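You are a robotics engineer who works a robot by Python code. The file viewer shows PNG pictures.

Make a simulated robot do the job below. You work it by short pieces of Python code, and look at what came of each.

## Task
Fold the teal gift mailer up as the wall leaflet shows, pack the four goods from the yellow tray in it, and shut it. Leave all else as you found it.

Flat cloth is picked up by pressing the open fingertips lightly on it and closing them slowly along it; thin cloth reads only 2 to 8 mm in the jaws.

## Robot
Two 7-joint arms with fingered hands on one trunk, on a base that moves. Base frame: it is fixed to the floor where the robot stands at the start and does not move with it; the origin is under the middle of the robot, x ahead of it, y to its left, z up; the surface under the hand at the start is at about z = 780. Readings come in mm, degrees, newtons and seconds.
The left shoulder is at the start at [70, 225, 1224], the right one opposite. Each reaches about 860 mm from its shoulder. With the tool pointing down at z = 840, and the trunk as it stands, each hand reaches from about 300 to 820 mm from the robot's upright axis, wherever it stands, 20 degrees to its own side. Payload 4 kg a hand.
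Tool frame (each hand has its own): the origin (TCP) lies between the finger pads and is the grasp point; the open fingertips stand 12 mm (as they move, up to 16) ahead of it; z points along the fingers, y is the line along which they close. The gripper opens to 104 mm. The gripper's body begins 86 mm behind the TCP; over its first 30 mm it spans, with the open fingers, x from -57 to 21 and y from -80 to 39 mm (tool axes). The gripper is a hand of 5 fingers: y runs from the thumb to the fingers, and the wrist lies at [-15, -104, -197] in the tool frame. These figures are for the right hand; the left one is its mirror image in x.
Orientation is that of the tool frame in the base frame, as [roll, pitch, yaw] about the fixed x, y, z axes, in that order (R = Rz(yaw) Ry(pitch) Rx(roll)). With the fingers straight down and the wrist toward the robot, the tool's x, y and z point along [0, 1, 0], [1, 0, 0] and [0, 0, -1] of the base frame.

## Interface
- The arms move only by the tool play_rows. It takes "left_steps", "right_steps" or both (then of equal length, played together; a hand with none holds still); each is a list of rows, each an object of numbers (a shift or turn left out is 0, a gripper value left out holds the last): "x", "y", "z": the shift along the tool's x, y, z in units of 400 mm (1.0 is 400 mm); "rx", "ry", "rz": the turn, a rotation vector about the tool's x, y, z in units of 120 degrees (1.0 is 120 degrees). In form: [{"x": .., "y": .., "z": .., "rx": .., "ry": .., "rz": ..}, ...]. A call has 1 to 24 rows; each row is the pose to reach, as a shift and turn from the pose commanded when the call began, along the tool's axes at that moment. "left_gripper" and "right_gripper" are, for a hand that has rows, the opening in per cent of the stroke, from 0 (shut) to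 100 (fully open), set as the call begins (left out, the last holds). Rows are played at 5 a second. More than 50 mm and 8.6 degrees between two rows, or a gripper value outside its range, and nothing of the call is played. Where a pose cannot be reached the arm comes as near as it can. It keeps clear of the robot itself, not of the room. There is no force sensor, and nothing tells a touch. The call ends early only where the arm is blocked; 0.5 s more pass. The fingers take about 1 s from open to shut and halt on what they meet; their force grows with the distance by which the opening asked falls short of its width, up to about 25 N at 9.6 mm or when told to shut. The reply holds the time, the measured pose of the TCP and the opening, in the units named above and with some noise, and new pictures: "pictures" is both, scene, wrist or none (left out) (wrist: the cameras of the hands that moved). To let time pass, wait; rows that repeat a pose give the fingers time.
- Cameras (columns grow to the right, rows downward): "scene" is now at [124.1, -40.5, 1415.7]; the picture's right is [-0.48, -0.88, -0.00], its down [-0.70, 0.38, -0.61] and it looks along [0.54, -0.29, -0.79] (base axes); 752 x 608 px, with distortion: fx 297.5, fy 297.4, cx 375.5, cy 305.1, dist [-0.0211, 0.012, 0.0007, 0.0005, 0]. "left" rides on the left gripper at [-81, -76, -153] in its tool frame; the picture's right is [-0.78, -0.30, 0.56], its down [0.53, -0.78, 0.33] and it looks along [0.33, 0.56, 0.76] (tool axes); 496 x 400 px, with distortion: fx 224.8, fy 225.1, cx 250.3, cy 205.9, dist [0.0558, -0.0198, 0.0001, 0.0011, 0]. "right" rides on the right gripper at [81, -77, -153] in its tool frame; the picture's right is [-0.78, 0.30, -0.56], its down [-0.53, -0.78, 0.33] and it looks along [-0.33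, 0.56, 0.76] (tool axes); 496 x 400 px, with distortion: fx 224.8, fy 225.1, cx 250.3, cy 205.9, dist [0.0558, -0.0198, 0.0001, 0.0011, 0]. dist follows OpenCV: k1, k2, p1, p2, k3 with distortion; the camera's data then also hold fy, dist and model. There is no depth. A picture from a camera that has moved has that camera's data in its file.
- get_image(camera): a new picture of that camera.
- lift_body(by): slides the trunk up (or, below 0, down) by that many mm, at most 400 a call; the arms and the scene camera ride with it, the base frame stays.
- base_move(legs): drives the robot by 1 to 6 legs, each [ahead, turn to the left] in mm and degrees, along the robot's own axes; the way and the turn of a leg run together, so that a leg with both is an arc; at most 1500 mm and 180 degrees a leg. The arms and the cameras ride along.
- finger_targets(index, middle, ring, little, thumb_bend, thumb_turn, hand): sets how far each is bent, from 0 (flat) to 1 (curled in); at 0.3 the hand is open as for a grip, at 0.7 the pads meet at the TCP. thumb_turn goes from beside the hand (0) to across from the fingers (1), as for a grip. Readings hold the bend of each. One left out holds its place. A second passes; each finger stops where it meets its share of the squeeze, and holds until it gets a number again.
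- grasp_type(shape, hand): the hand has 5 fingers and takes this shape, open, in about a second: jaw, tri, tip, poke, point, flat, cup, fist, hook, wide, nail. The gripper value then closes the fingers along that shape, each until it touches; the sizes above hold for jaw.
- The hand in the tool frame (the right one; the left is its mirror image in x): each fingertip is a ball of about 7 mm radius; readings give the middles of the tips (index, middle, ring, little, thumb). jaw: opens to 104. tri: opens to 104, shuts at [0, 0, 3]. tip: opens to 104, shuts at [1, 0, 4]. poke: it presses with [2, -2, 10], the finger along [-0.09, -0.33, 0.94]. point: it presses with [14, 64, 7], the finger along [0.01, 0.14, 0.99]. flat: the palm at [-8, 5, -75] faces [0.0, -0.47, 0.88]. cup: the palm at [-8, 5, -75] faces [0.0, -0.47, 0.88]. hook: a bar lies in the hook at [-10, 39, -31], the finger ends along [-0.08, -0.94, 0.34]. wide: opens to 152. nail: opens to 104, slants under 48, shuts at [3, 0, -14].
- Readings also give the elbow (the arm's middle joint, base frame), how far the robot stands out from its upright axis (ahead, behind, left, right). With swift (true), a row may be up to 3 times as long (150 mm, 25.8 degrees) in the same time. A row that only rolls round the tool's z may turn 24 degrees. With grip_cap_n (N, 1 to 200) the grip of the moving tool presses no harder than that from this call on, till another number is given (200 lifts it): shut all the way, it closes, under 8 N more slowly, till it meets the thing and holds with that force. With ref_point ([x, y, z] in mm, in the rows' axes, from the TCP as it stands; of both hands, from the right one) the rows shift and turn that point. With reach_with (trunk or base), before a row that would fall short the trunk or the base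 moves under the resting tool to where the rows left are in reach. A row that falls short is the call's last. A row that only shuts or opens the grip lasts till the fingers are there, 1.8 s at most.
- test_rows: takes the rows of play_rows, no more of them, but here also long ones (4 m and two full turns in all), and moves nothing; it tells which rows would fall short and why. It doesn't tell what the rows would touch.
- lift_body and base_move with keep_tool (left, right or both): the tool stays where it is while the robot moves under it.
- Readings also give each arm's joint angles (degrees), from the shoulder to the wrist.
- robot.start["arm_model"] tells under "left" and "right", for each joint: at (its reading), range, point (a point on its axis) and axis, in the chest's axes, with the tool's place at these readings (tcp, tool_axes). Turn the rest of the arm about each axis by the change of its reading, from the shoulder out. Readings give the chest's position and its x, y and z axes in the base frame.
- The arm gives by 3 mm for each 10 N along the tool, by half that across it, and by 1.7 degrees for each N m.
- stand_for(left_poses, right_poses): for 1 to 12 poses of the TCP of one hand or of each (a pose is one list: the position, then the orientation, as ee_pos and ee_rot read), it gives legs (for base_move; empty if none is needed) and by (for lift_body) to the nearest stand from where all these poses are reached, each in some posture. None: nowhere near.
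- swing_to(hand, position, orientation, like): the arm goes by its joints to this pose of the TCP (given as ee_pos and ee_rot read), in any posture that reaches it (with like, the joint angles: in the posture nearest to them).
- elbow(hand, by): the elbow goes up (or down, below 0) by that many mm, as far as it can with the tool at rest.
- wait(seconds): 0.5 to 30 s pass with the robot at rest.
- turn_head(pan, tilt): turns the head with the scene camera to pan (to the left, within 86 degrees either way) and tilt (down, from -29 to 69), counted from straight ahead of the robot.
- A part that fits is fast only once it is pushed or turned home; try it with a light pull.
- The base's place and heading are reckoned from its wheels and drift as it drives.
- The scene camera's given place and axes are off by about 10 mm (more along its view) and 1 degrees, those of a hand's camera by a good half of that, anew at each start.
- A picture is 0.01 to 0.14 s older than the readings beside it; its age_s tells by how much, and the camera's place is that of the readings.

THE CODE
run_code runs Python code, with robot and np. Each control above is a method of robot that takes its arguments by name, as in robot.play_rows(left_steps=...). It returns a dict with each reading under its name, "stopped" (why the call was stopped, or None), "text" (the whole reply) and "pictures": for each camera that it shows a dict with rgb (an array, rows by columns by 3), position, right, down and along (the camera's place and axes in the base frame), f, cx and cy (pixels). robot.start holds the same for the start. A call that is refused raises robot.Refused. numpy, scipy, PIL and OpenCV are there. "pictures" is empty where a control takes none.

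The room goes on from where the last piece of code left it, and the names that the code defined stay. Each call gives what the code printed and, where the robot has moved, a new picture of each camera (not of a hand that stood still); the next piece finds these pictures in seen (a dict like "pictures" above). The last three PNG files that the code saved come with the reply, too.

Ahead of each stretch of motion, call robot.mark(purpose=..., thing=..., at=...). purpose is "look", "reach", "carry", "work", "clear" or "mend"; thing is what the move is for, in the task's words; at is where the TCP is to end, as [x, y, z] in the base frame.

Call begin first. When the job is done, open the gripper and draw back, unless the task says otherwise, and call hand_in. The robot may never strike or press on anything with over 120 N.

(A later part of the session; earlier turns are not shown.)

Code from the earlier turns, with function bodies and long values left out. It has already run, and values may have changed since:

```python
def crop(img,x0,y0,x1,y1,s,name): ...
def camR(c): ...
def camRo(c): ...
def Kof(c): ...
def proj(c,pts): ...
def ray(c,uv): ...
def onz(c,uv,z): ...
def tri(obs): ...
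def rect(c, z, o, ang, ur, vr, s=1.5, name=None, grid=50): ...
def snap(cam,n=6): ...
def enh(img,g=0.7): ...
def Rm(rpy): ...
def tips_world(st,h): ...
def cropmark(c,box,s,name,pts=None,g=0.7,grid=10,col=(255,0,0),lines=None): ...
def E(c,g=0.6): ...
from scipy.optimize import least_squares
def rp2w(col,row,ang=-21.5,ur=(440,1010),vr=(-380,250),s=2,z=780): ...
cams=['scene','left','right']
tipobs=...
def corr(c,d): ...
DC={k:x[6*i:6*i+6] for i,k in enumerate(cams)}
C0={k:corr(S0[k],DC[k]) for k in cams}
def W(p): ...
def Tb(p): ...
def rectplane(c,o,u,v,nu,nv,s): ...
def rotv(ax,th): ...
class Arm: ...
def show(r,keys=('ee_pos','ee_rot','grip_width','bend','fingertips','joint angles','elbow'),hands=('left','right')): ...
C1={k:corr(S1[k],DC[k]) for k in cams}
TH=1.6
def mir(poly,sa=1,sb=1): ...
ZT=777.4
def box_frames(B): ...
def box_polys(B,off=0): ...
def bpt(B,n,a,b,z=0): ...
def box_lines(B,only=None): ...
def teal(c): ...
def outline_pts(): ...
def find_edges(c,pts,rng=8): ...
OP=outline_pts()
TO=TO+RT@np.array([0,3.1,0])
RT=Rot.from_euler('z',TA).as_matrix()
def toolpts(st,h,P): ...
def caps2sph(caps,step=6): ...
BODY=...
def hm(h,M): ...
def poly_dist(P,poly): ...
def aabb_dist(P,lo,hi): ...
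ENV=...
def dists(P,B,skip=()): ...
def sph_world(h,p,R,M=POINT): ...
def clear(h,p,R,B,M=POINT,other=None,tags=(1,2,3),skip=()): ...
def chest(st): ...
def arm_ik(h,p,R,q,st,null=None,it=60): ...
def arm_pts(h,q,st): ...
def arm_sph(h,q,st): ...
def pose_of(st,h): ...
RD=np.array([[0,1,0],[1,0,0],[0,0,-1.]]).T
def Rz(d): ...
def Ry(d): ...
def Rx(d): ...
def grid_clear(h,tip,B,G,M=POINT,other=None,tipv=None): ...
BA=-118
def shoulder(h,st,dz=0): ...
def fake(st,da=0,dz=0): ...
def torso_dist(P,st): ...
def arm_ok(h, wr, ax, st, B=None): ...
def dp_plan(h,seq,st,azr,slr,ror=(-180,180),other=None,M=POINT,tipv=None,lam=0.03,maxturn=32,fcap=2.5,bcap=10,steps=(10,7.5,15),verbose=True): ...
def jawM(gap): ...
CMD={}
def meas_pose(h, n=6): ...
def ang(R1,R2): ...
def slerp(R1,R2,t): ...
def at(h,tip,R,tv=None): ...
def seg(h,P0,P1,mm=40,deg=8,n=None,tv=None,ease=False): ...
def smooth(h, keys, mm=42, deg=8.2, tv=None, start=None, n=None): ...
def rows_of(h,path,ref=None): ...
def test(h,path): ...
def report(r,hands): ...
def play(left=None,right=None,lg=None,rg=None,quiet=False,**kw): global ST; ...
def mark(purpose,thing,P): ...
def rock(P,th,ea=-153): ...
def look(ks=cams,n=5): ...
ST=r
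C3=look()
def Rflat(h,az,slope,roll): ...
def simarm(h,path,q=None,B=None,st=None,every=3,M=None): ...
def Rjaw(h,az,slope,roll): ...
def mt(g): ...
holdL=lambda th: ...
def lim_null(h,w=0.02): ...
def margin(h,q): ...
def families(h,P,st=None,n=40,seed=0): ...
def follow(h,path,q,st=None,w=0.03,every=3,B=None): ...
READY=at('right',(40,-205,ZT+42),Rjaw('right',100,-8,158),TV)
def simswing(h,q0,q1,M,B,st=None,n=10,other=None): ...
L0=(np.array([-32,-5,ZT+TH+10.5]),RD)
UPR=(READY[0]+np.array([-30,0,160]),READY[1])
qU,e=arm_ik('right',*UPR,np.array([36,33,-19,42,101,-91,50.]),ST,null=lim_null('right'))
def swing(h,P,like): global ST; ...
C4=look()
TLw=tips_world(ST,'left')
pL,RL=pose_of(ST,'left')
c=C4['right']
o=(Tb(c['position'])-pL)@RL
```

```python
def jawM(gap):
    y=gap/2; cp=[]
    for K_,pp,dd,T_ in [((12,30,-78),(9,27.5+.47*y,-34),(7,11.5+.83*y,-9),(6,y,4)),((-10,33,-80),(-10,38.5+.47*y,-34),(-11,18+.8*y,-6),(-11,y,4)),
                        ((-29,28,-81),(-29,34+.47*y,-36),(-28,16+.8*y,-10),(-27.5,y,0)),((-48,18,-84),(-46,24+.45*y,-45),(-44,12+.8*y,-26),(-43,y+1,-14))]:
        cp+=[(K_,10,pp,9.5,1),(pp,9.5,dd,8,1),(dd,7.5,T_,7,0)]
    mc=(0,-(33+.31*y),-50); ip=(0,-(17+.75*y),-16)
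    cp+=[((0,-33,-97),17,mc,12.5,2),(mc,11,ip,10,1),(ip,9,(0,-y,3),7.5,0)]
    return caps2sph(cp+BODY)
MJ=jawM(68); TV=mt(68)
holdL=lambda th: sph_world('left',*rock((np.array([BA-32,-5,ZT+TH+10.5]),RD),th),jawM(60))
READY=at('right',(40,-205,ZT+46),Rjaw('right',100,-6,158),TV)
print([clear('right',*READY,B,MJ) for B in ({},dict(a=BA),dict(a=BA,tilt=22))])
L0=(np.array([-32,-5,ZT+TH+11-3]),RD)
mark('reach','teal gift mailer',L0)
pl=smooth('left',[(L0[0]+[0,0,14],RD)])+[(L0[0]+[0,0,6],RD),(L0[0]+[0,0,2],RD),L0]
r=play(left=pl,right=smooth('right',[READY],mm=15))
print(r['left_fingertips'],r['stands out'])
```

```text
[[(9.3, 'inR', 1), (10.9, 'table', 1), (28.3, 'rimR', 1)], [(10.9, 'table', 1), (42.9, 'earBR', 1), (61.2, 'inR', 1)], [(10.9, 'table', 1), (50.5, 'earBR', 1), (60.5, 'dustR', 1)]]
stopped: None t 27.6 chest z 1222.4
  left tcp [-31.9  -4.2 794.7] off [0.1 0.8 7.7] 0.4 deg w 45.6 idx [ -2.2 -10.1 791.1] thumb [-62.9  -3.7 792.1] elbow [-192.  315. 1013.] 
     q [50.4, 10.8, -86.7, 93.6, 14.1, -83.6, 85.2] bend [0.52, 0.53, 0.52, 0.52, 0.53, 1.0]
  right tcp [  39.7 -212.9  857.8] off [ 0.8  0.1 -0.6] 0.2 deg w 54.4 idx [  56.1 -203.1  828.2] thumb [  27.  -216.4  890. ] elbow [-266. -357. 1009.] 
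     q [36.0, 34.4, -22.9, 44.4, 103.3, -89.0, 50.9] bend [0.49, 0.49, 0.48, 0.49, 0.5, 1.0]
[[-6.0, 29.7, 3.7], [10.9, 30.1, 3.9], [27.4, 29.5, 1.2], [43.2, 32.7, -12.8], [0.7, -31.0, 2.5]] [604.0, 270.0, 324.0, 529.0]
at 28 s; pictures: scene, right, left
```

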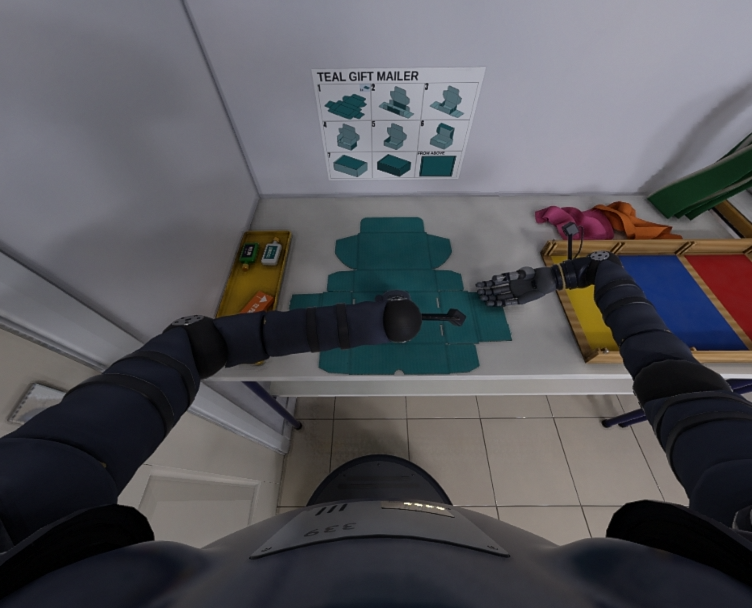

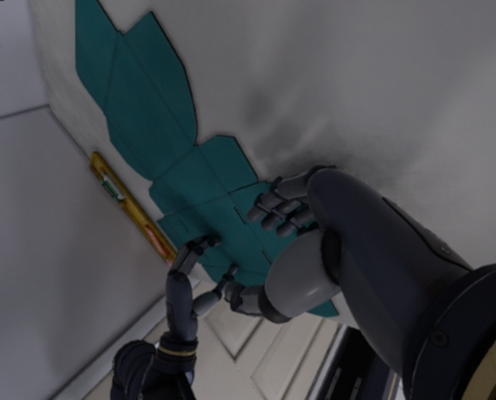

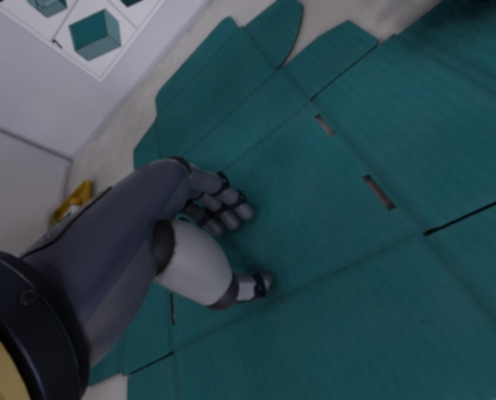

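```python
C5=look()
TLw=tips_world(ST,'left')
cropmark(C5['right'],(160,215,270,325),10,'a.png',g=0.5,pts=TLw,grid=0)
cropmark(C5['left'],(170,160,300,320),7,'b.png',g=0.5,pts=TLw,grid=0)
print(meas_pose('left',1)[0])
for k in cams:
    e=find_edges(C5[k],OP,10)
    if len(e)<15: continue
    A=np.array([[nn[0],nn[1],-p[1]*nn[0]+p[0]*nn[1],1] for p,nn,uv,s in e]); y=np.array([s for *_,s in e])
    x=np.linalg.lstsq(A,y,rcond=None)[0]; print(k,len(e),x[:2],np.degrees(x[2]),x[3],np.std(A@x-y))
cropmark(C5['right'],(60,0,400,330),3.5,'c.png',g=0.6,lines=box_lines({}),grid=0)
```

```text
[-31.89  -4.95 794.12]
scene 101 [-0.17  0.59] -0.029705526646803253 1.5604855345993598 0.7286642277406917
left 52 [ 0.13 -0.1 ] 0.02313519737499925 2.1376521217650835 0.5493813087087243
right 68 [-4.23 -0.83] -0.054126576714411755 2.2649789324135954 0.9600148016576053
at 28 s; pictures: a.png, b.png, c.png
```

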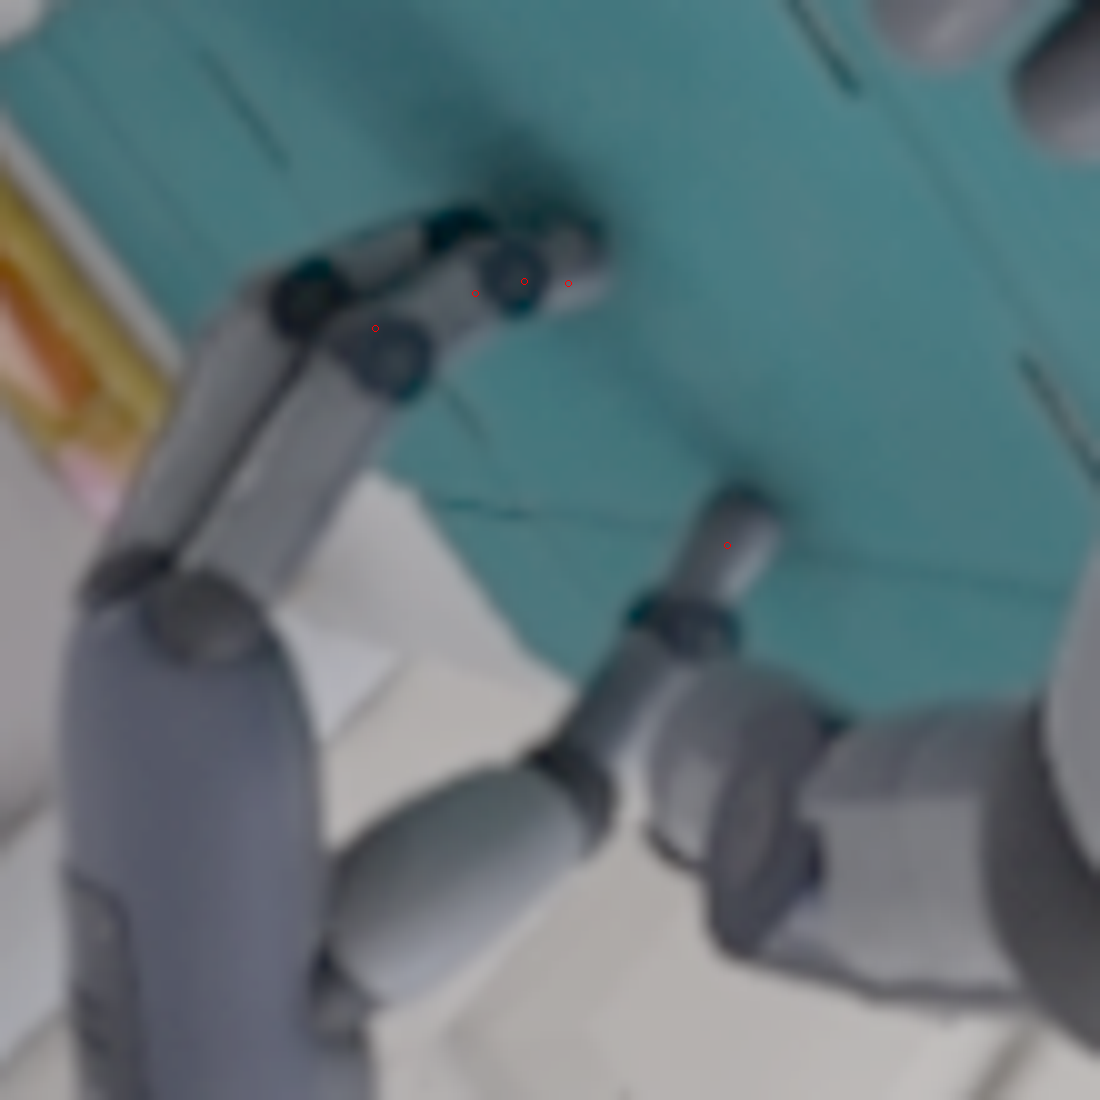

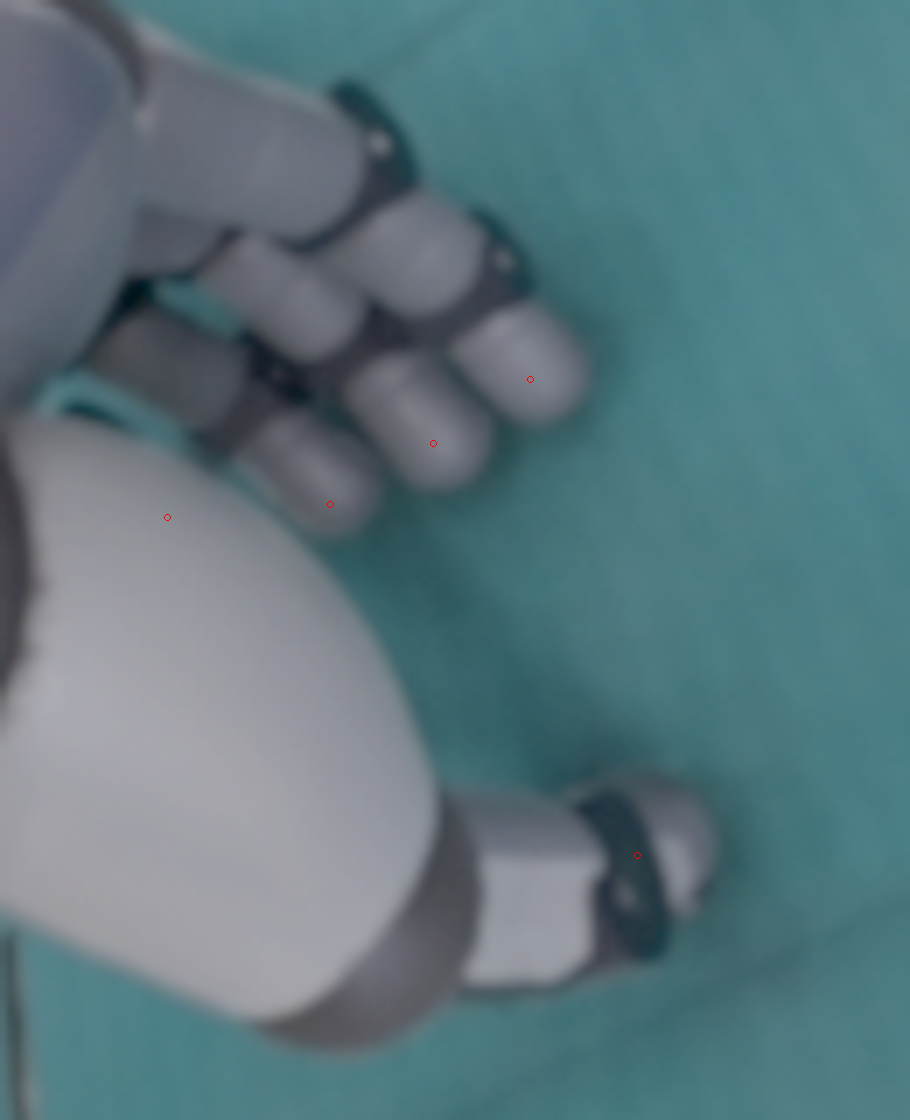

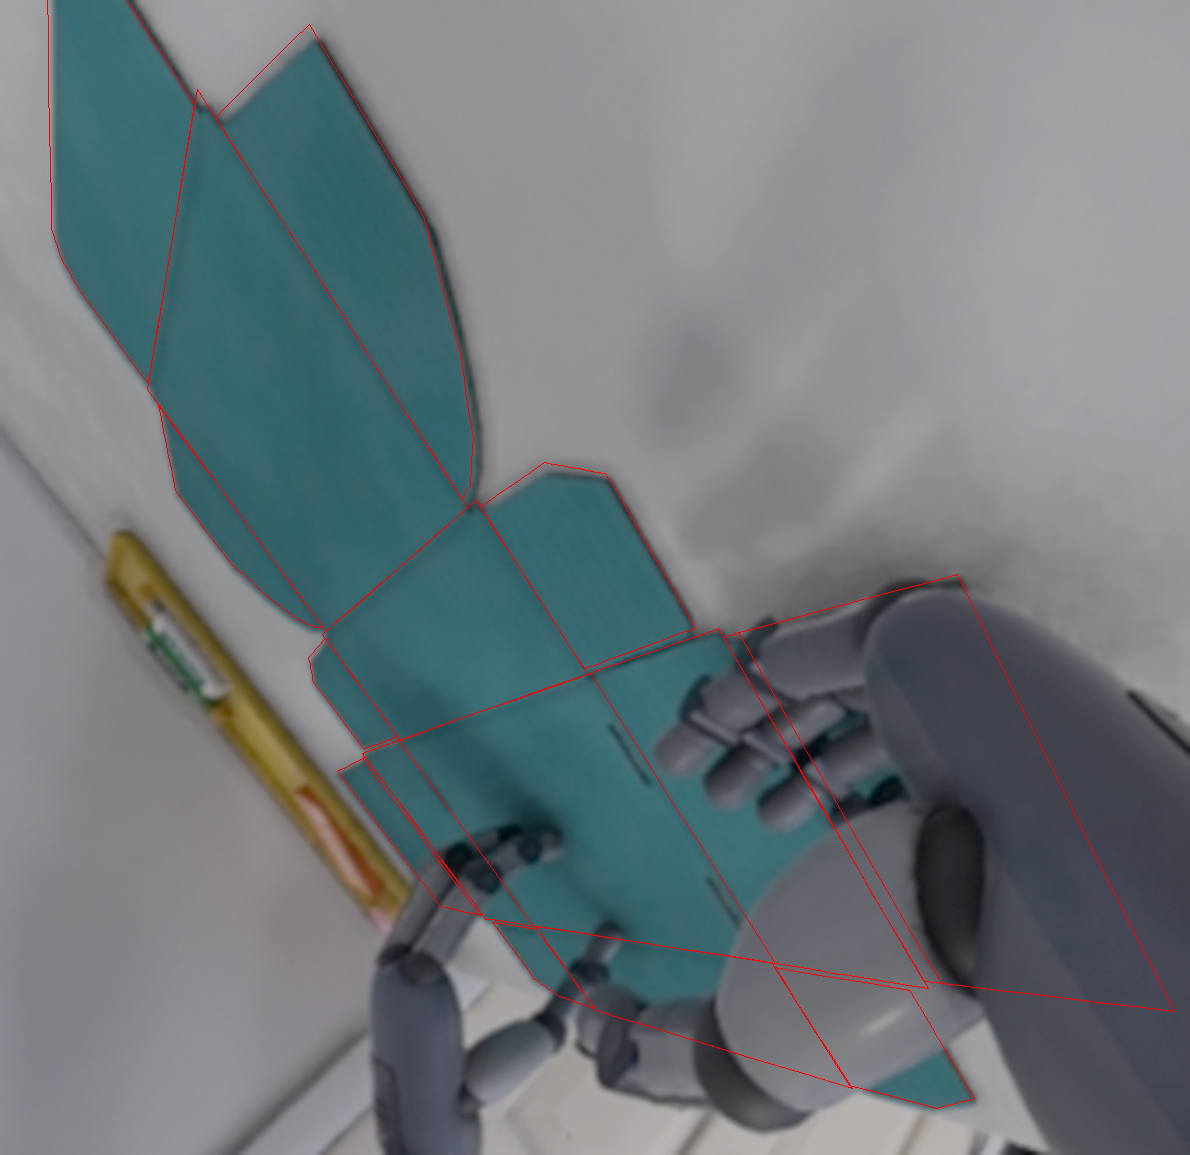

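```python
views=[]
for si,C in ((0,C0),(1,C1),(2,C3),(2,C4),(2,C5)):
    for k in cams:
        e=find_edges(C[k],OP,10)
        if len(e)>15: views.append((si,k,C[k],np.array([p for p,*_ in e]),np.array([n for _,n,*_ in e]),np.array([u for *_,u,s in e])))
tip2=[(C0[k],k,p,uv,s) for k,p,uv,s in tipobs]
Pp=box_polys({},TH/2)
def res2(x):
    D={k:x[6*i:6*i+6] for i,k in enumerate(cams)}; dz=x[18]; bias=x[19:22]; sc=x[22:24]; poses=x[24:33].reshape(3,3); grow=x[33]; nu=x[34:].reshape(-1,6); r=[]
    for (si,k,c,P,N,U),n_ in zip(views,nu):
        cc=corr(c,D[k]+n_); R=Rz(poses[si,2]); Q=(P*np.array([1+sc[0]/100,1+sc[1]/100,1])+N*grow)@R.T+np.array([*poses[si,:2],dz])
        toward=((Tb(cc['position'])-Q)*N).sum(1)>0
        Q[:,2]-=toward*TH
        u0=proj(cc,W(Q)); u1=proj(cc,W(Q+np.cross(N,[0,0,1]))); u2=proj(cc,W(Q+N)); t=u1-u0; t/=np.linalg.norm(t,axis=1,keepdims=True); nn=np.c_[-t[:,1],t[:,0]]; nn*=np.sign((nn*(u2-u0)).sum(1))[:,None]
        r+=list((((U-u0)*nn).sum(1)-bias[cams.index(k)])/1.0); r+=list(n_/np.array([.6,.6,.6,.07,.07,.07]))
    for c,k,p,uv,s in tip2: r+=list((proj(corr(c,D[k]),p)[0]-uv)/(s*1.5))
    r+=list((D['scene']+DC['scene'])/np.array([6,6,10,.6,.6,.6]))+list((D['left']+DC['left'])/np.array([3,3,5,.35,.35,.35]))+list((D['right']+DC['right'])/np.array([3,3,5,.35,.35,.35]))
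    r+=list(bias/0.5)
    return np.array(r)
sol=least_squares(res2,np.zeros(34+6*len(views)),loss='soft_l1'); x=sol.x
sd=np.sqrt(np.diag(np.linalg.inv(sol.jac.T@sol.jac)))
print(sol.cost,len(sol.fun)); print(x[:18].reshape(3,6)); print('dz',x[18],sd[18],'bias',x[19:22],'scale',x[22:24],'grow',x[33]); print(x[24:33].reshape(3,3),sd[24:33]); print(x[34:].reshape(-1,6))
```

```text
56.03377122839089 1323
[[ 0.38 -2.85 -0.52  0.27  0.03 -0.03]
 [ 0.63 -0.42  0.42  0.11  0.06 -0.05]
 [-0.46  0.58 -1.02 -0.11  0.05 -0.06]]
dz 0.7837651529176392 0.7007752664131663 bias [ 0.06 -0.    0.1 ] scale [-0.36 -0.13] grow 1.1198092853989445
[[-1.28 -2.19 -0.27]
 [-1.02  0.69  0.  ]
 [-1.58  0.36 -0.02]] [0.89 0.97 0.11 1.04 0.98 0.12 0.75 0.8  0.1 ]
[[-0.07 -0.01 -0.02 -0.    0.02  0.01]
 [-0.06  0.24 -0.04  0.04  0.01 -0.03]
 [ 0.32 -0.05  0.06  0.03  0.01 -0.02]
 [-0.09 -0.14  0.05 -0.01  0.02 -0.  ]
 [ 0.03 -0.14 -0.07 -0.01  0.01  0.02]
 [-0.27  0.25  0.11  0.03  0.02  0.01]
 [ 0.05  0.03 -0.04  0.01 -0.01 -0.01]
 [ 0.   -0.18 -0.27 -0.02  0.    0.01]
 [-0.14 -0.05 -0.33 -0.05  0.01 -0.01]
 [ 0.11 -0.01  0.07  0.   -0.02 -0.01]
 [ 0.51 -0.04  0.56 -0.02 -0.06  0.  ]
 [ 0.19 -0.24 -0.13 -0.02 -0.01 -0.02]
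 [ 0.07 -0.02 -0.03  0.   -0.01  0.  ]
 [-0.25  0.12 -0.07  0.03  0.02 -0.  ]
 [-0.37  0.18  0.21  0.01 -0.02  0.03]]
at 28 s; pictures: none, as the robot has not moved
```

```python
for i,k in enumerate(cams): DC[k]=DC[k]+x[6*i:6*i+6]
shift=np.array([-1.5,0.4,0]); TO=TO+RT@shift
for h in CMD: CMD[h]=(CMD[h][0]-shift,CMD[h][1])
ZT=778.3; ENV['table']=((-153,-2000,755),(490,450,ZT))
ZH=792.5
p0=CMD['left'][0].copy(); p0[2]=ZH
L1=(p0+[BA,0,0],RD)
mark('work','teal gift mailer',L1)
r=play(left=[(p0,RD)]+seg('left',(p0,RD),L1,n=9,ease=True))
print(r['stands out'])
def fitflat(C,B):
    global OP
    R=Rz(B.get('yaw',0)); t=np.array([B.get('a',0),B.get('b',0),0])
    pts=[(R@p+t,R@n) for p,n in outline_pts()]
    for k in C:
        e=find_edges(C[k],pts,12)
        if len(e)<15: continue
        A=np.array([[nn[0],nn[1],-(p-t)[1]*nn[0]+(p-t)[0]*nn[1],1] for p,nn,uv,s in e]); y=np.array([s for *_,s in e])
        x=np.linalg.lstsq(A,y,rcond=None)[0]; print(k,len(e),x[:2]+t[:2],np.degrees(x[2])+B.get('yaw',0),x[3],np.std(A@x-y))
C6=look(); fitflat(C6,dict(a=BA))
```

```text
stopped: None t 30.1 chest z 1222.7
  left tcp [-150.5   -5.5  794.9] off [-2.  -0.1  2.4] 0.5 deg w 46.6 idx [-118.4  -10.7  790.6] thumb [-180.6   -5.6  792. ] elbow [-221.  319.  985.] 
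     q [43.4, 11.5, -93.9, 110.4, 5.2, -98.3, 94.8] bend [0.51, 0.54, 0.52, 0.52, 0.54, 1.0]
[605.0, 270.0, 329.0, 529.0]
at 30 s; pictures: scene, left
```

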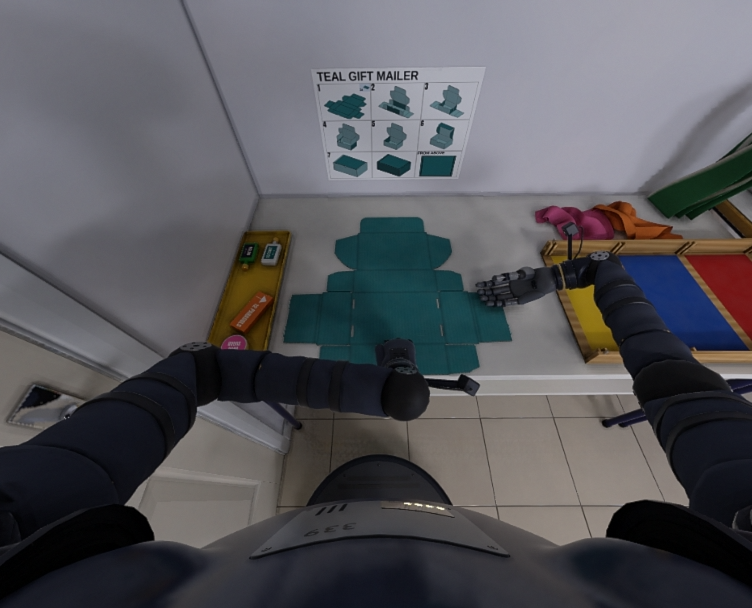

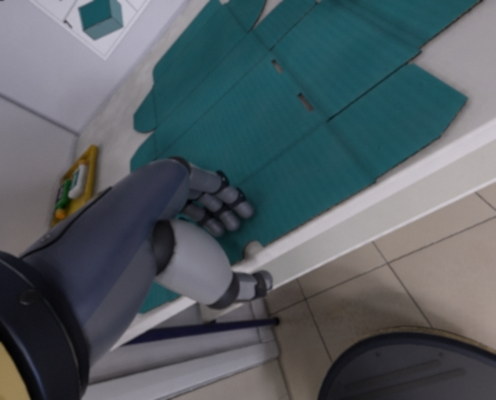

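```python
LW=(np.array([20,-5,790.]),RD)
mark('mend','teal gift mailer',LW)
ST=robot.grasp_type(shape='wide',hand='left')
r=play(left=smooth('left',[(np.array([-100,-5,800.]),RD),(np.array([0,-5,798.]),RD),LW]))
print(r['left_fingertips'])
C6=look(['right','left'])
cropmark(C6['right'],(120,170,270,325),7,'a.png',g=0.5,pts=tips_world(ST,'left'),grid=0)
```

```text
stopped: None t 32.5 chest z 1222.4
  left tcp [ 19.9  -3.8 790.9] off [-0.1  1.2  0.9] 0.3 deg w 151.5 idx [101.6  -9.3 804.5] thumb [-63.4  -4.1 806.4] elbow [-179.  305. 1029.] 
     q [53.2, 8.9, -85.1, 83.9, 17.6, -77.1, 80.9] bend [0.14, 0.16, 0.13, 0.0, 0.0, 1.0]
[[-5.7, 81.6, -13.9], [10.8, 83.4, -13.5], [27.9, 82.5, -17.9], [45.3, 76.3, -37.7], [0.0, -83.4, -15.2]]
at 33 s; pictures: scene, left, a.png
```

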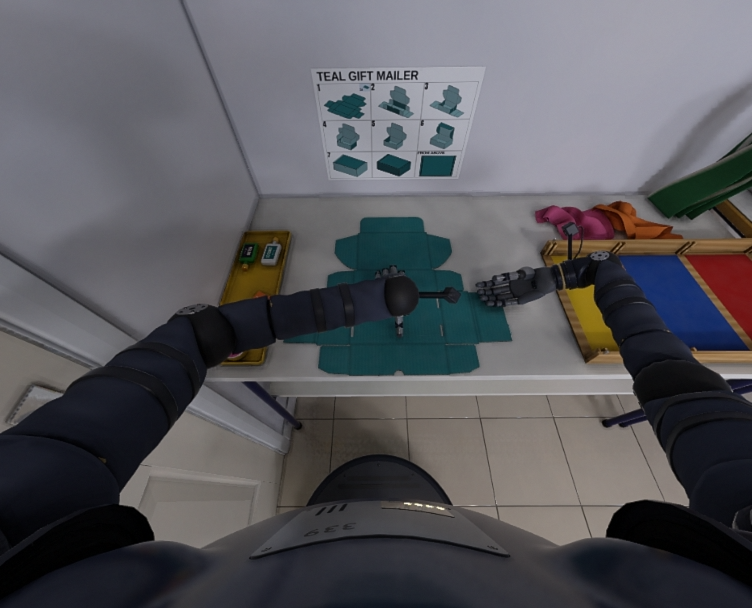

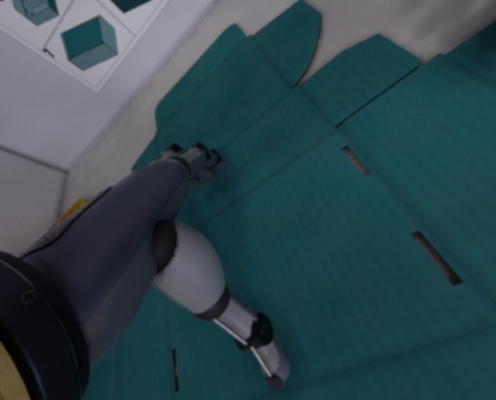

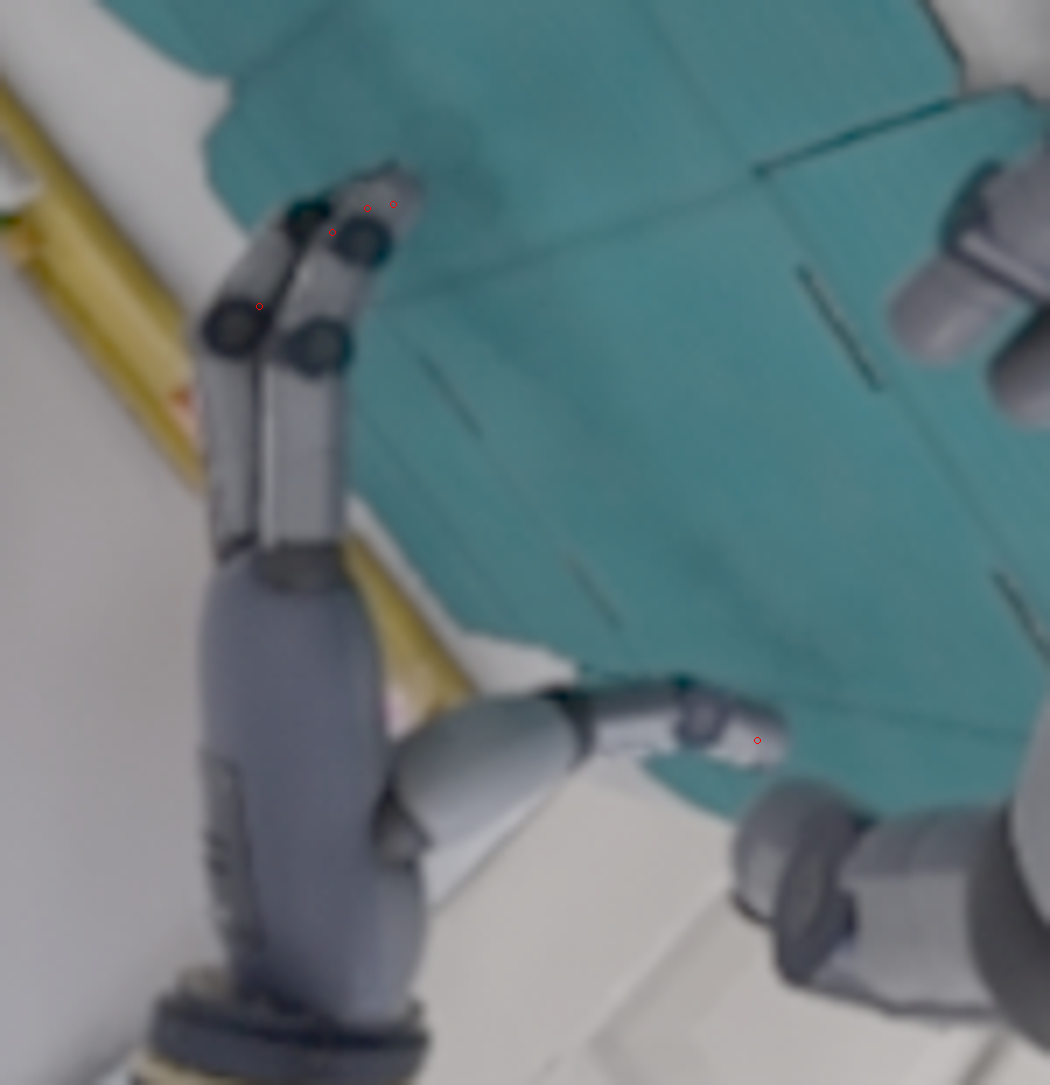

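```python
pw=np.array([20,-5,770.5])
mark('work','teal gift mailer',pw+[BA,0,0])
r=play(left=[(pw+[0,0,10],RD),(pw+[0,0,4],RD),(pw,RD),(pw+[-4,0,0],RD),(pw+[-14,0,0],RD),(pw+[-27,0,0],RD)])
C6=look(['scene','left'],2); fitflat(C6,dict(a=-25))
```

```text
stopped: None t 34.2 chest z 1222.5
  left tcp [ -5.   -5.9 774.2] off [ 2.  -0.9  3.7] 0.4 deg w 152.1 idx [ 76.5 -11.7 789.5] thumb [-89.4  -6.1 788.6] elbow [-192.  308. 1010.] 
     q [49.9, 9.6, -86.3, 86.8, 13.4, -78.2, 83.6] bend [0.14, 0.15, 0.13, 0.0, 0.0, 1.0]
scene 45 [-25.    -0.02] -0.059275513395458244 0.2931066198739342 2.4641967145366923
left 17 [-25.     3.23] -0.6173154459294187 2.0792877996506784 1.5905103016417887
at 34 s; pictures: scene, left
```

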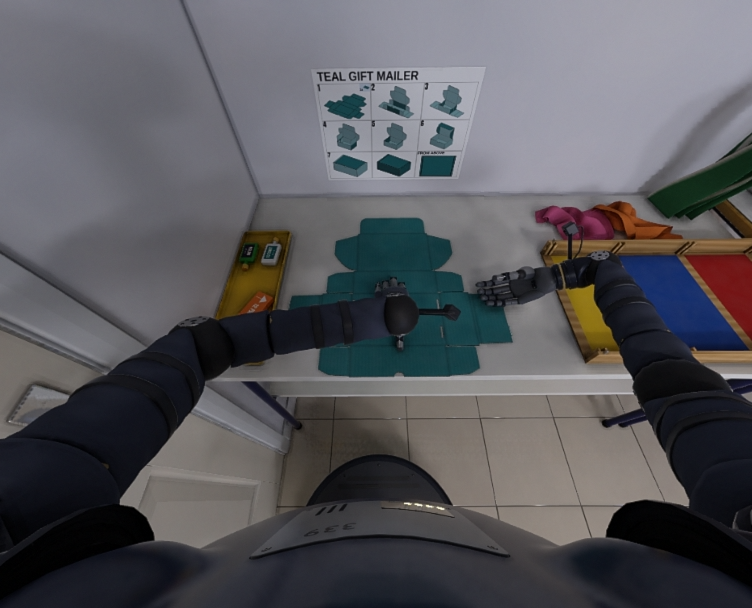

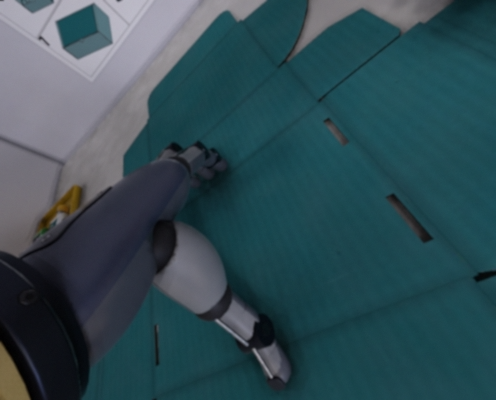

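```python
C6=look(); fitflat(C6,dict(a=-3))
print(ST['left_fingertips'])
cropmark(C6['right'],(150,190,270,310),9,'a.png',g=0.45,pts=tips_world(ST,'left'),grid=0)
cropmark(C6['left'],(150,110,330,400),4,'b.png',g=0.45,grid=0)
```

```text
scene 104 [-4.26  0.18] -0.06639973162546561 0.8708260777284377 0.7698599258398777
left 38 [-3.98  1.39] -0.12402451561537967 1.4178231613903514 0.4058166019102859
right 70 [-5.96 -0.35] -0.12214293344316826 1.9599515928226283 1.3765685664968035
[[-6.2, 81.6, -14.9], [11.0, 85.4, -14.5], [27.9, 82.5, -17.9], [45.3, 76.3, -37.7], [0.1, -84.3, -14.8]]
at 34 s; pictures: a.png, b.png
```

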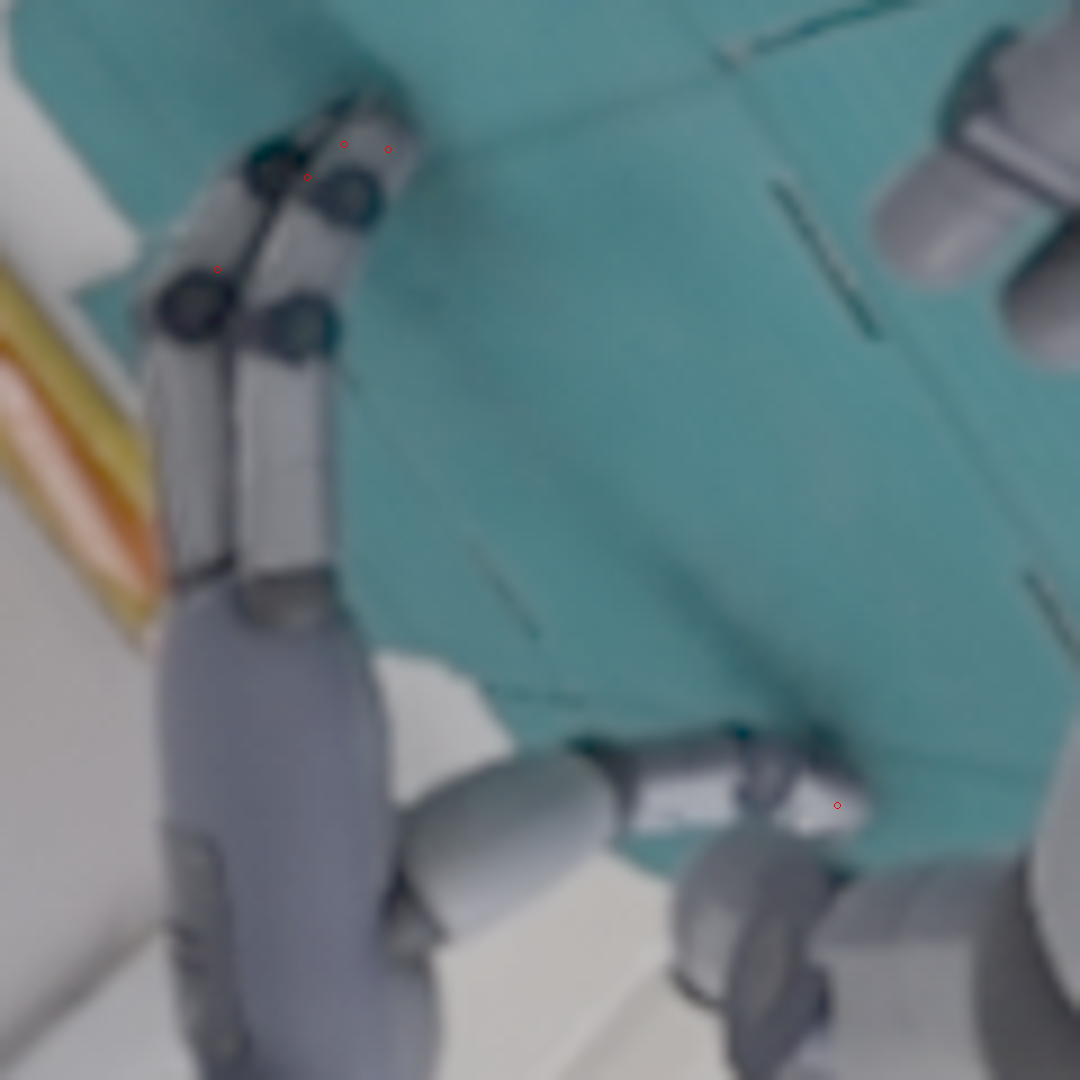

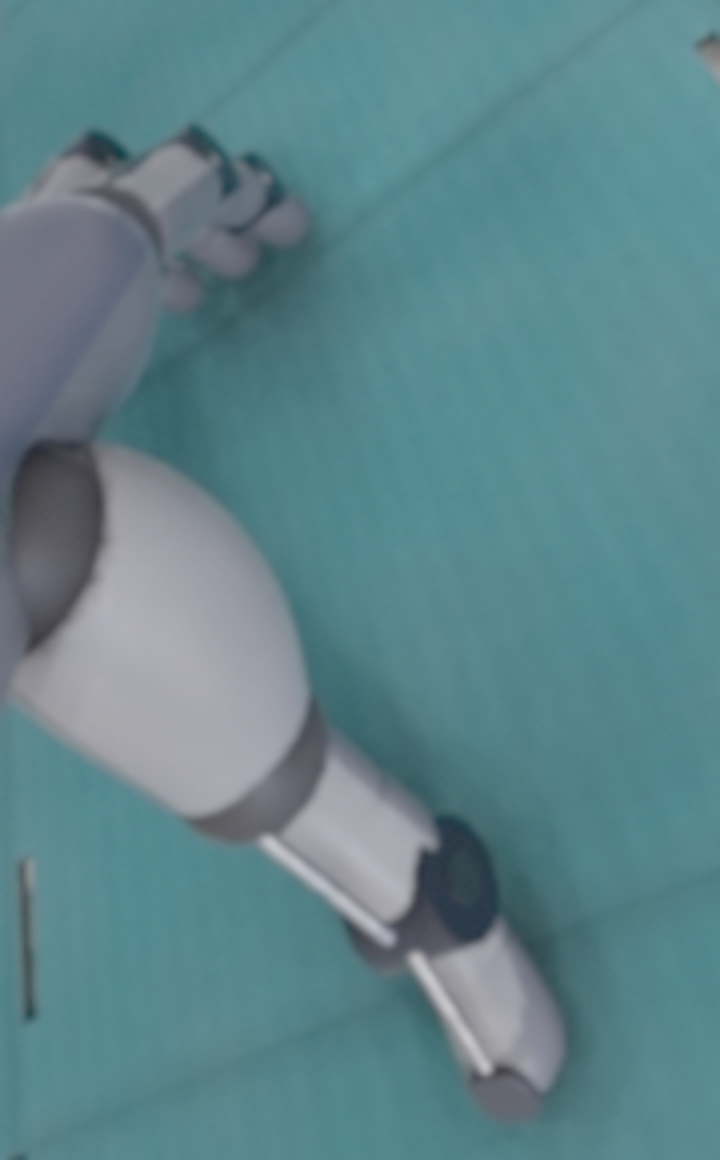

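```python
THW=np.array([0,-84,-15.])
P=CMD['left']; tp=P[0]+P[1]@hm('left',THW); Rt=Ry(-4)@RD
print(Rt@np.array([0,1,0]))
mark('mend','teal gift mailer',P[0]+[-22,0,5])
r=play(left=[at('left',tp+[0,0,0.3],Rt,THW)]+[at('left',tp+[d,0,0.3],Rt,THW) for d in (-5,-14,-22)])
C6=look(['scene','left'],2); fitflat(C6,dict(a=-15))
```

```text
[1.   0.   0.07]
stopped: None t 35.4 chest z 1222.2
  left tcp [-28.2  -4.9 779.9] off [0.  0.1 3.2] 0.5 deg w 152.1 idx [ 52.4 -10.8 799.9] thumb [-112.4   -5.5  790. ] elbow [-199.  311. 1007.] 
     q [48.8, 10.8, -88.8, 92.3, 8.6, -81.7, 87.7] bend [0.14, 0.16, 0.13, 0.0, 0.0, 1.0]
scene 101 [-10.99   0.22] -0.16003959993194253 0.7654795647977146 0.8088042975521337
left 43 [-11.18  -0.33] 0.004120023222742278 1.3658586206802332 0.6296191536089983
at 35 s; pictures: scene, left
```

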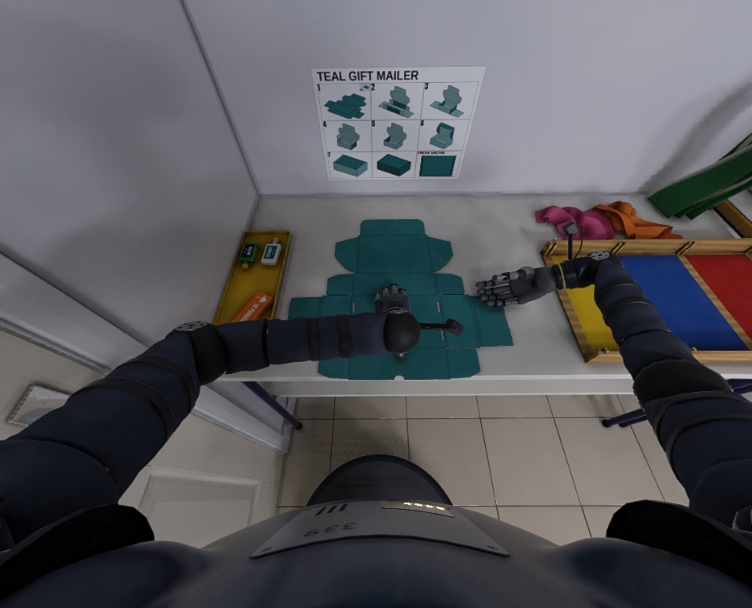

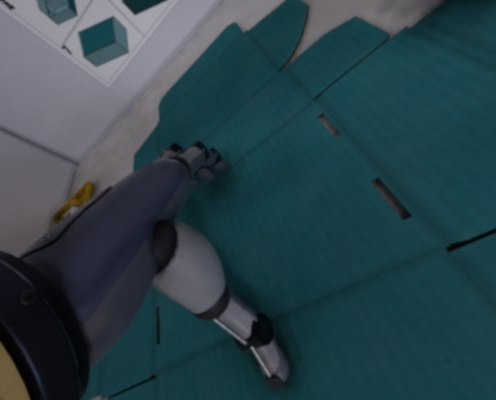

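```python
P=CMD['left']; tp=P[0]+P[1]@hm('left',THW)
mark('work','teal gift mailer',P[0]+[-38,0,0])
r=play(left=[at('left',tp+[d,0,-1.5],Rt,THW) for d in (-4,-12,-22,-31,-38)])
C6=look(['scene','left'],2); fitflat(C6,dict(a=-22))
```

```text
stopped: None t 36.8 chest z 1223.1
  left tcp [-66.3  -4.7 777.4] off [-0.2  0.3  2.2] 0.8 deg w 151.5 idx [ 14.3 -10.6 797. ] thumb [-151.2   -5.7  787.6] elbow [-207.  317. 1002.] 
     q [46.6, 11.6, -90.7, 98.2, 6.1, -86.3, 90.5] bend [0.14, 0.16, 0.13, 0.0, 0.0, 1.0]
scene 44 [-22.    -0.56] -0.1002156636116104 0.2285707541625279 2.2334943258170337
left 21 [-22.     3.32] -0.7052302253532945 1.0162729872519503 2.2235233090067354
at 37 s; pictures: scene, left
```

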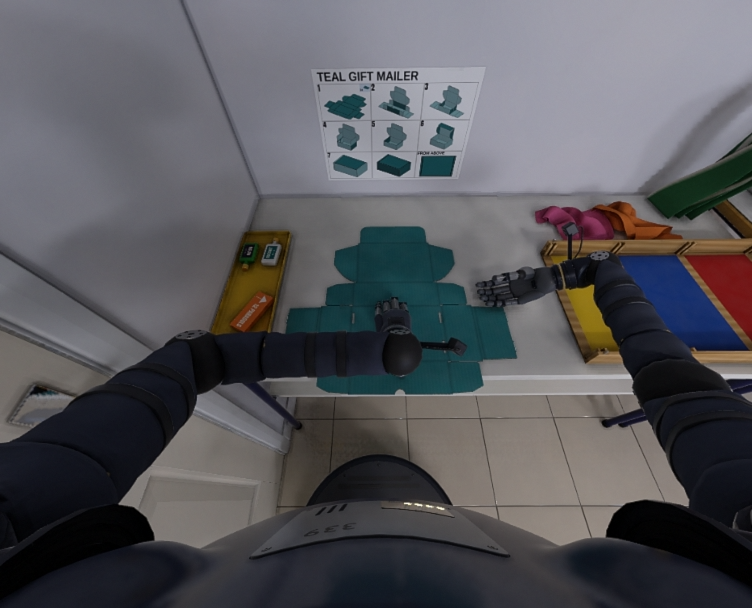

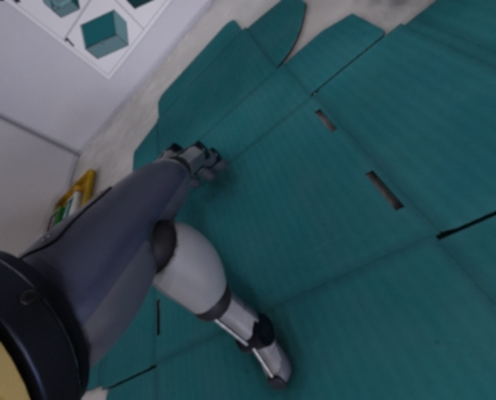

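```python
fitflat(C6,dict(a=-47))
P=CMD['left']; tp=P[0]+P[1]@hm('left',THW); print(tp)
T=lambda a,dz:at('left',[a,tp[1],tp[2]+dz],Rt,THW)
mark('work','teal gift mailer',T(-143,0))
pl=[T(-148,10),T(-122,17),T(-88,15),T(-73,7),T(-71,0)]+seg('left',T(-71,0),T(-143,0),n=6,ease=True)
r=play(left=pl)
C6=look(['scene','left'],2); fitflat(C6,dict(a=-116))
```

```text
scene 103 [-42.65  -0.39] -0.19567894705441488 0.7003617932449693 0.8263100244662183
left 43 [-43.41  -0.8 ] 0.024204752817921577 1.1490159603241559 0.6266341513624282
[-151.    -5.   784.3]
stopped: None t 39.4 chest z 1222.9
  left tcp [-57.5  -4.4 778.3] off [0.7 0.6 3.1] 0.8 deg w 152.1 idx [ 23.1 -10.3 797.9] thumb [-142.1   -4.1  788. ] elbow [-206.  318. 1000.] 
     q [46.8, 11.5, -89.9, 97.0, 6.5, -85.2, 89.6] bend [0.14, 0.16, 0.13, 0.0, 0.0, 1.0]
scene 16 [-116.     -1.25] 0.16319147794352107 -1.5762980910717197 3.8685578667057885
at 39 s; pictures: scene, left
```

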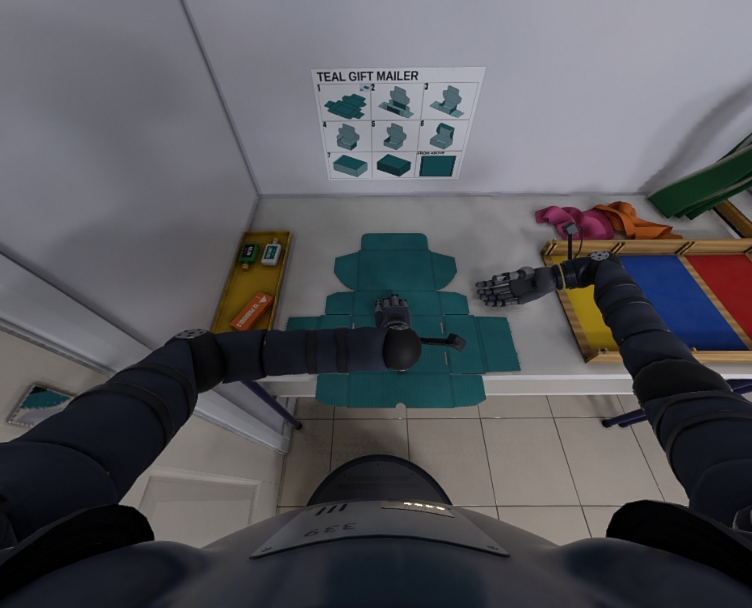

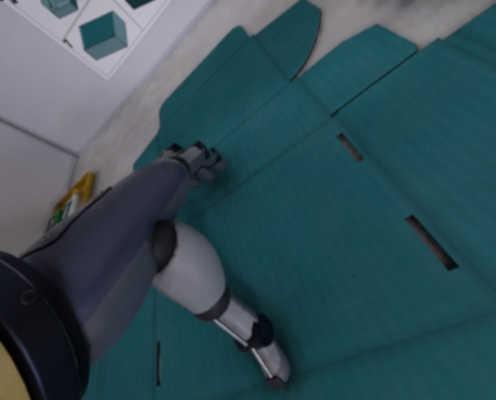

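```python
def where_flat(c,guess=range(-140,1,10)):
    best=None
    for g in guess:
        t=np.array([g,0,0.]); e=find_edges(c,[(p+t,n) for p,n in OP],9)
        if best is None or len(e)>best[0]: best=(len(e),e,t)
    n,e,t=best
    A=np.array([[nn[0],nn[1],-(p-t)[1]*nn[0]+(p-t)[0]*nn[1],1] for p,nn,uv,s in e]); y=np.array([s for *_,s in e])
    x=np.linalg.lstsq(A,y,rcond=None)[0]; return x[0]+t[0],x[1],np.degrees(x[2]),n
w0=where_flat(C6['scene']); print(w0)
mark('work','teal gift mailer',T(-143,0))
a0=-25
pl=[T(-140,10),T(-105,17),T(-60,17),T(a0-6,12),T(a0,4),T(a0,-1.5)]+seg('left',T(a0,-1.5),T(a0-42,-1.5),n=4,ease=True)
r=play(left=pl)
w1=where_flat(look(['scene'],2)['scene']); ratio=(w0[0]-w1[0])/42; print(w1,ratio)
need=w1[0]-BA
if need>3:
    d=min(need/max(ratio,0.3),76); print('go',d)
    r=play(left=seg('left',T(a0-42,-1.5),T(a0-42-d,-1.5),n=max(2,int(d/11)),ease=True))
    w2=where_flat(look(['scene'],2)['scene']); print(w2)
```

```text
(np.float64(-70.5271836762103), np.float64(-1.2218154670896364), np.float64(-0.529918879118104), 107)
stopped: None t 41.7 chest z 1223.2
  left tcp [ 18.9  -4.5 778.7] off [1.1 0.5 5. ] 0.9 deg w 152.2 idx [ 99.6 -10.2 798.2] thumb [-65.7  -4.3 788.6] elbow [-187.  302. 1018.] 
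     q [51.2, 8.9, -86.6, 83.5, 11.9, -75.3, 83.7] bend [0.14, 0.16, 0.13, 0.0, 0.0, 1.0]
(np.float64(-91.96630608356595), np.float64(-1.341190787287436), np.float64(-0.6674903617650385), 91) 0.5104552954132299
go 51.00092828963394
stopped: None t 42.9 chest z 1222.9
  left tcp [-31.5  -6.5 776.9] off [ 1.7 -1.5  3.2] 1.1 deg w 152.2 idx [ 49.2 -12.3 796.1] thumb [-116.    -6.2  787.1] elbow [-204.  313. 1006.] 
     q [48.3, 10.9, -88.8, 92.8, 8.5, -81.9, 87.8] bend [0.14, 0.16, 0.13, 0.0, 0.0, 1.0]
(np.float64(-120.03988767946252), np.float64(-1.6976962689737427), np.float64(-0.21532516287897643), 93)
at 43 s; pictures: scene, left
```

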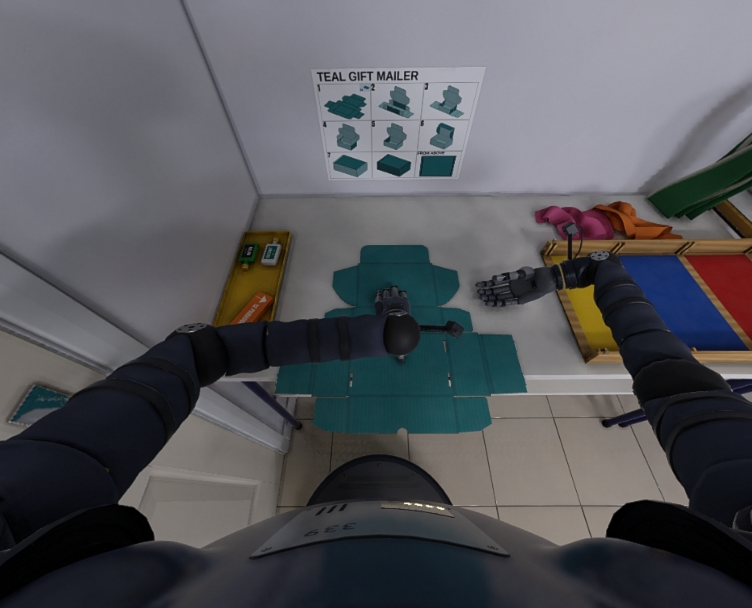

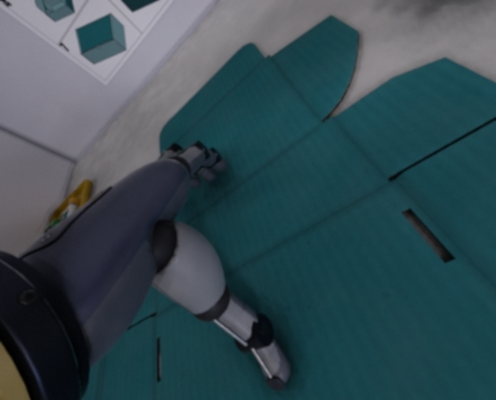

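```python
BA=-120; BB=-1.7
LH=(np.array([-152,-6,791.7]),RD)
mark('work','teal gift mailer',rock(LH,22))
p=CMD['left'][0]
r=play(left=smooth('left',[(p+[-3,0,25],Rt),(np.array([-80,-6,815.]),RD)],mm=25),quiet=True)
pl=smooth('left',[(LH[0]+[-0,0,16],RD)],mm=25)+[(LH[0]+[0,0,7],RD),(LH[0]+[0,0,2],RD),LH]
r=play(left=pl,lg=30.3); print(r['left_fingertips'])
```

```text
stopped: None t 46.2 chest z 1223.0
  left tcp [-151.4   -6.5  795.1] off [ 0.6 -0.5  3.4] 0.5 deg w 60.4 idx [-116.4  -12.9  791.8] thumb [-191.    -7.1  791.9] elbow [-225.  316.  979.] 
     q [42.4, 11.4, -93.3, 110.6, 4.3, -98.9, 94.0] bend [0.48, 0.51, 0.52, 0.52, 0.44, 0.99]
[[-6.6, 34.9, 3.5], [10.8, 31.5, 3.4], [27.9, 31.3, 0.7], [43.2, 33.2, -11.5], [-0.4, -39.7, 2.9]]
at 46 s; pictures: scene, left
```

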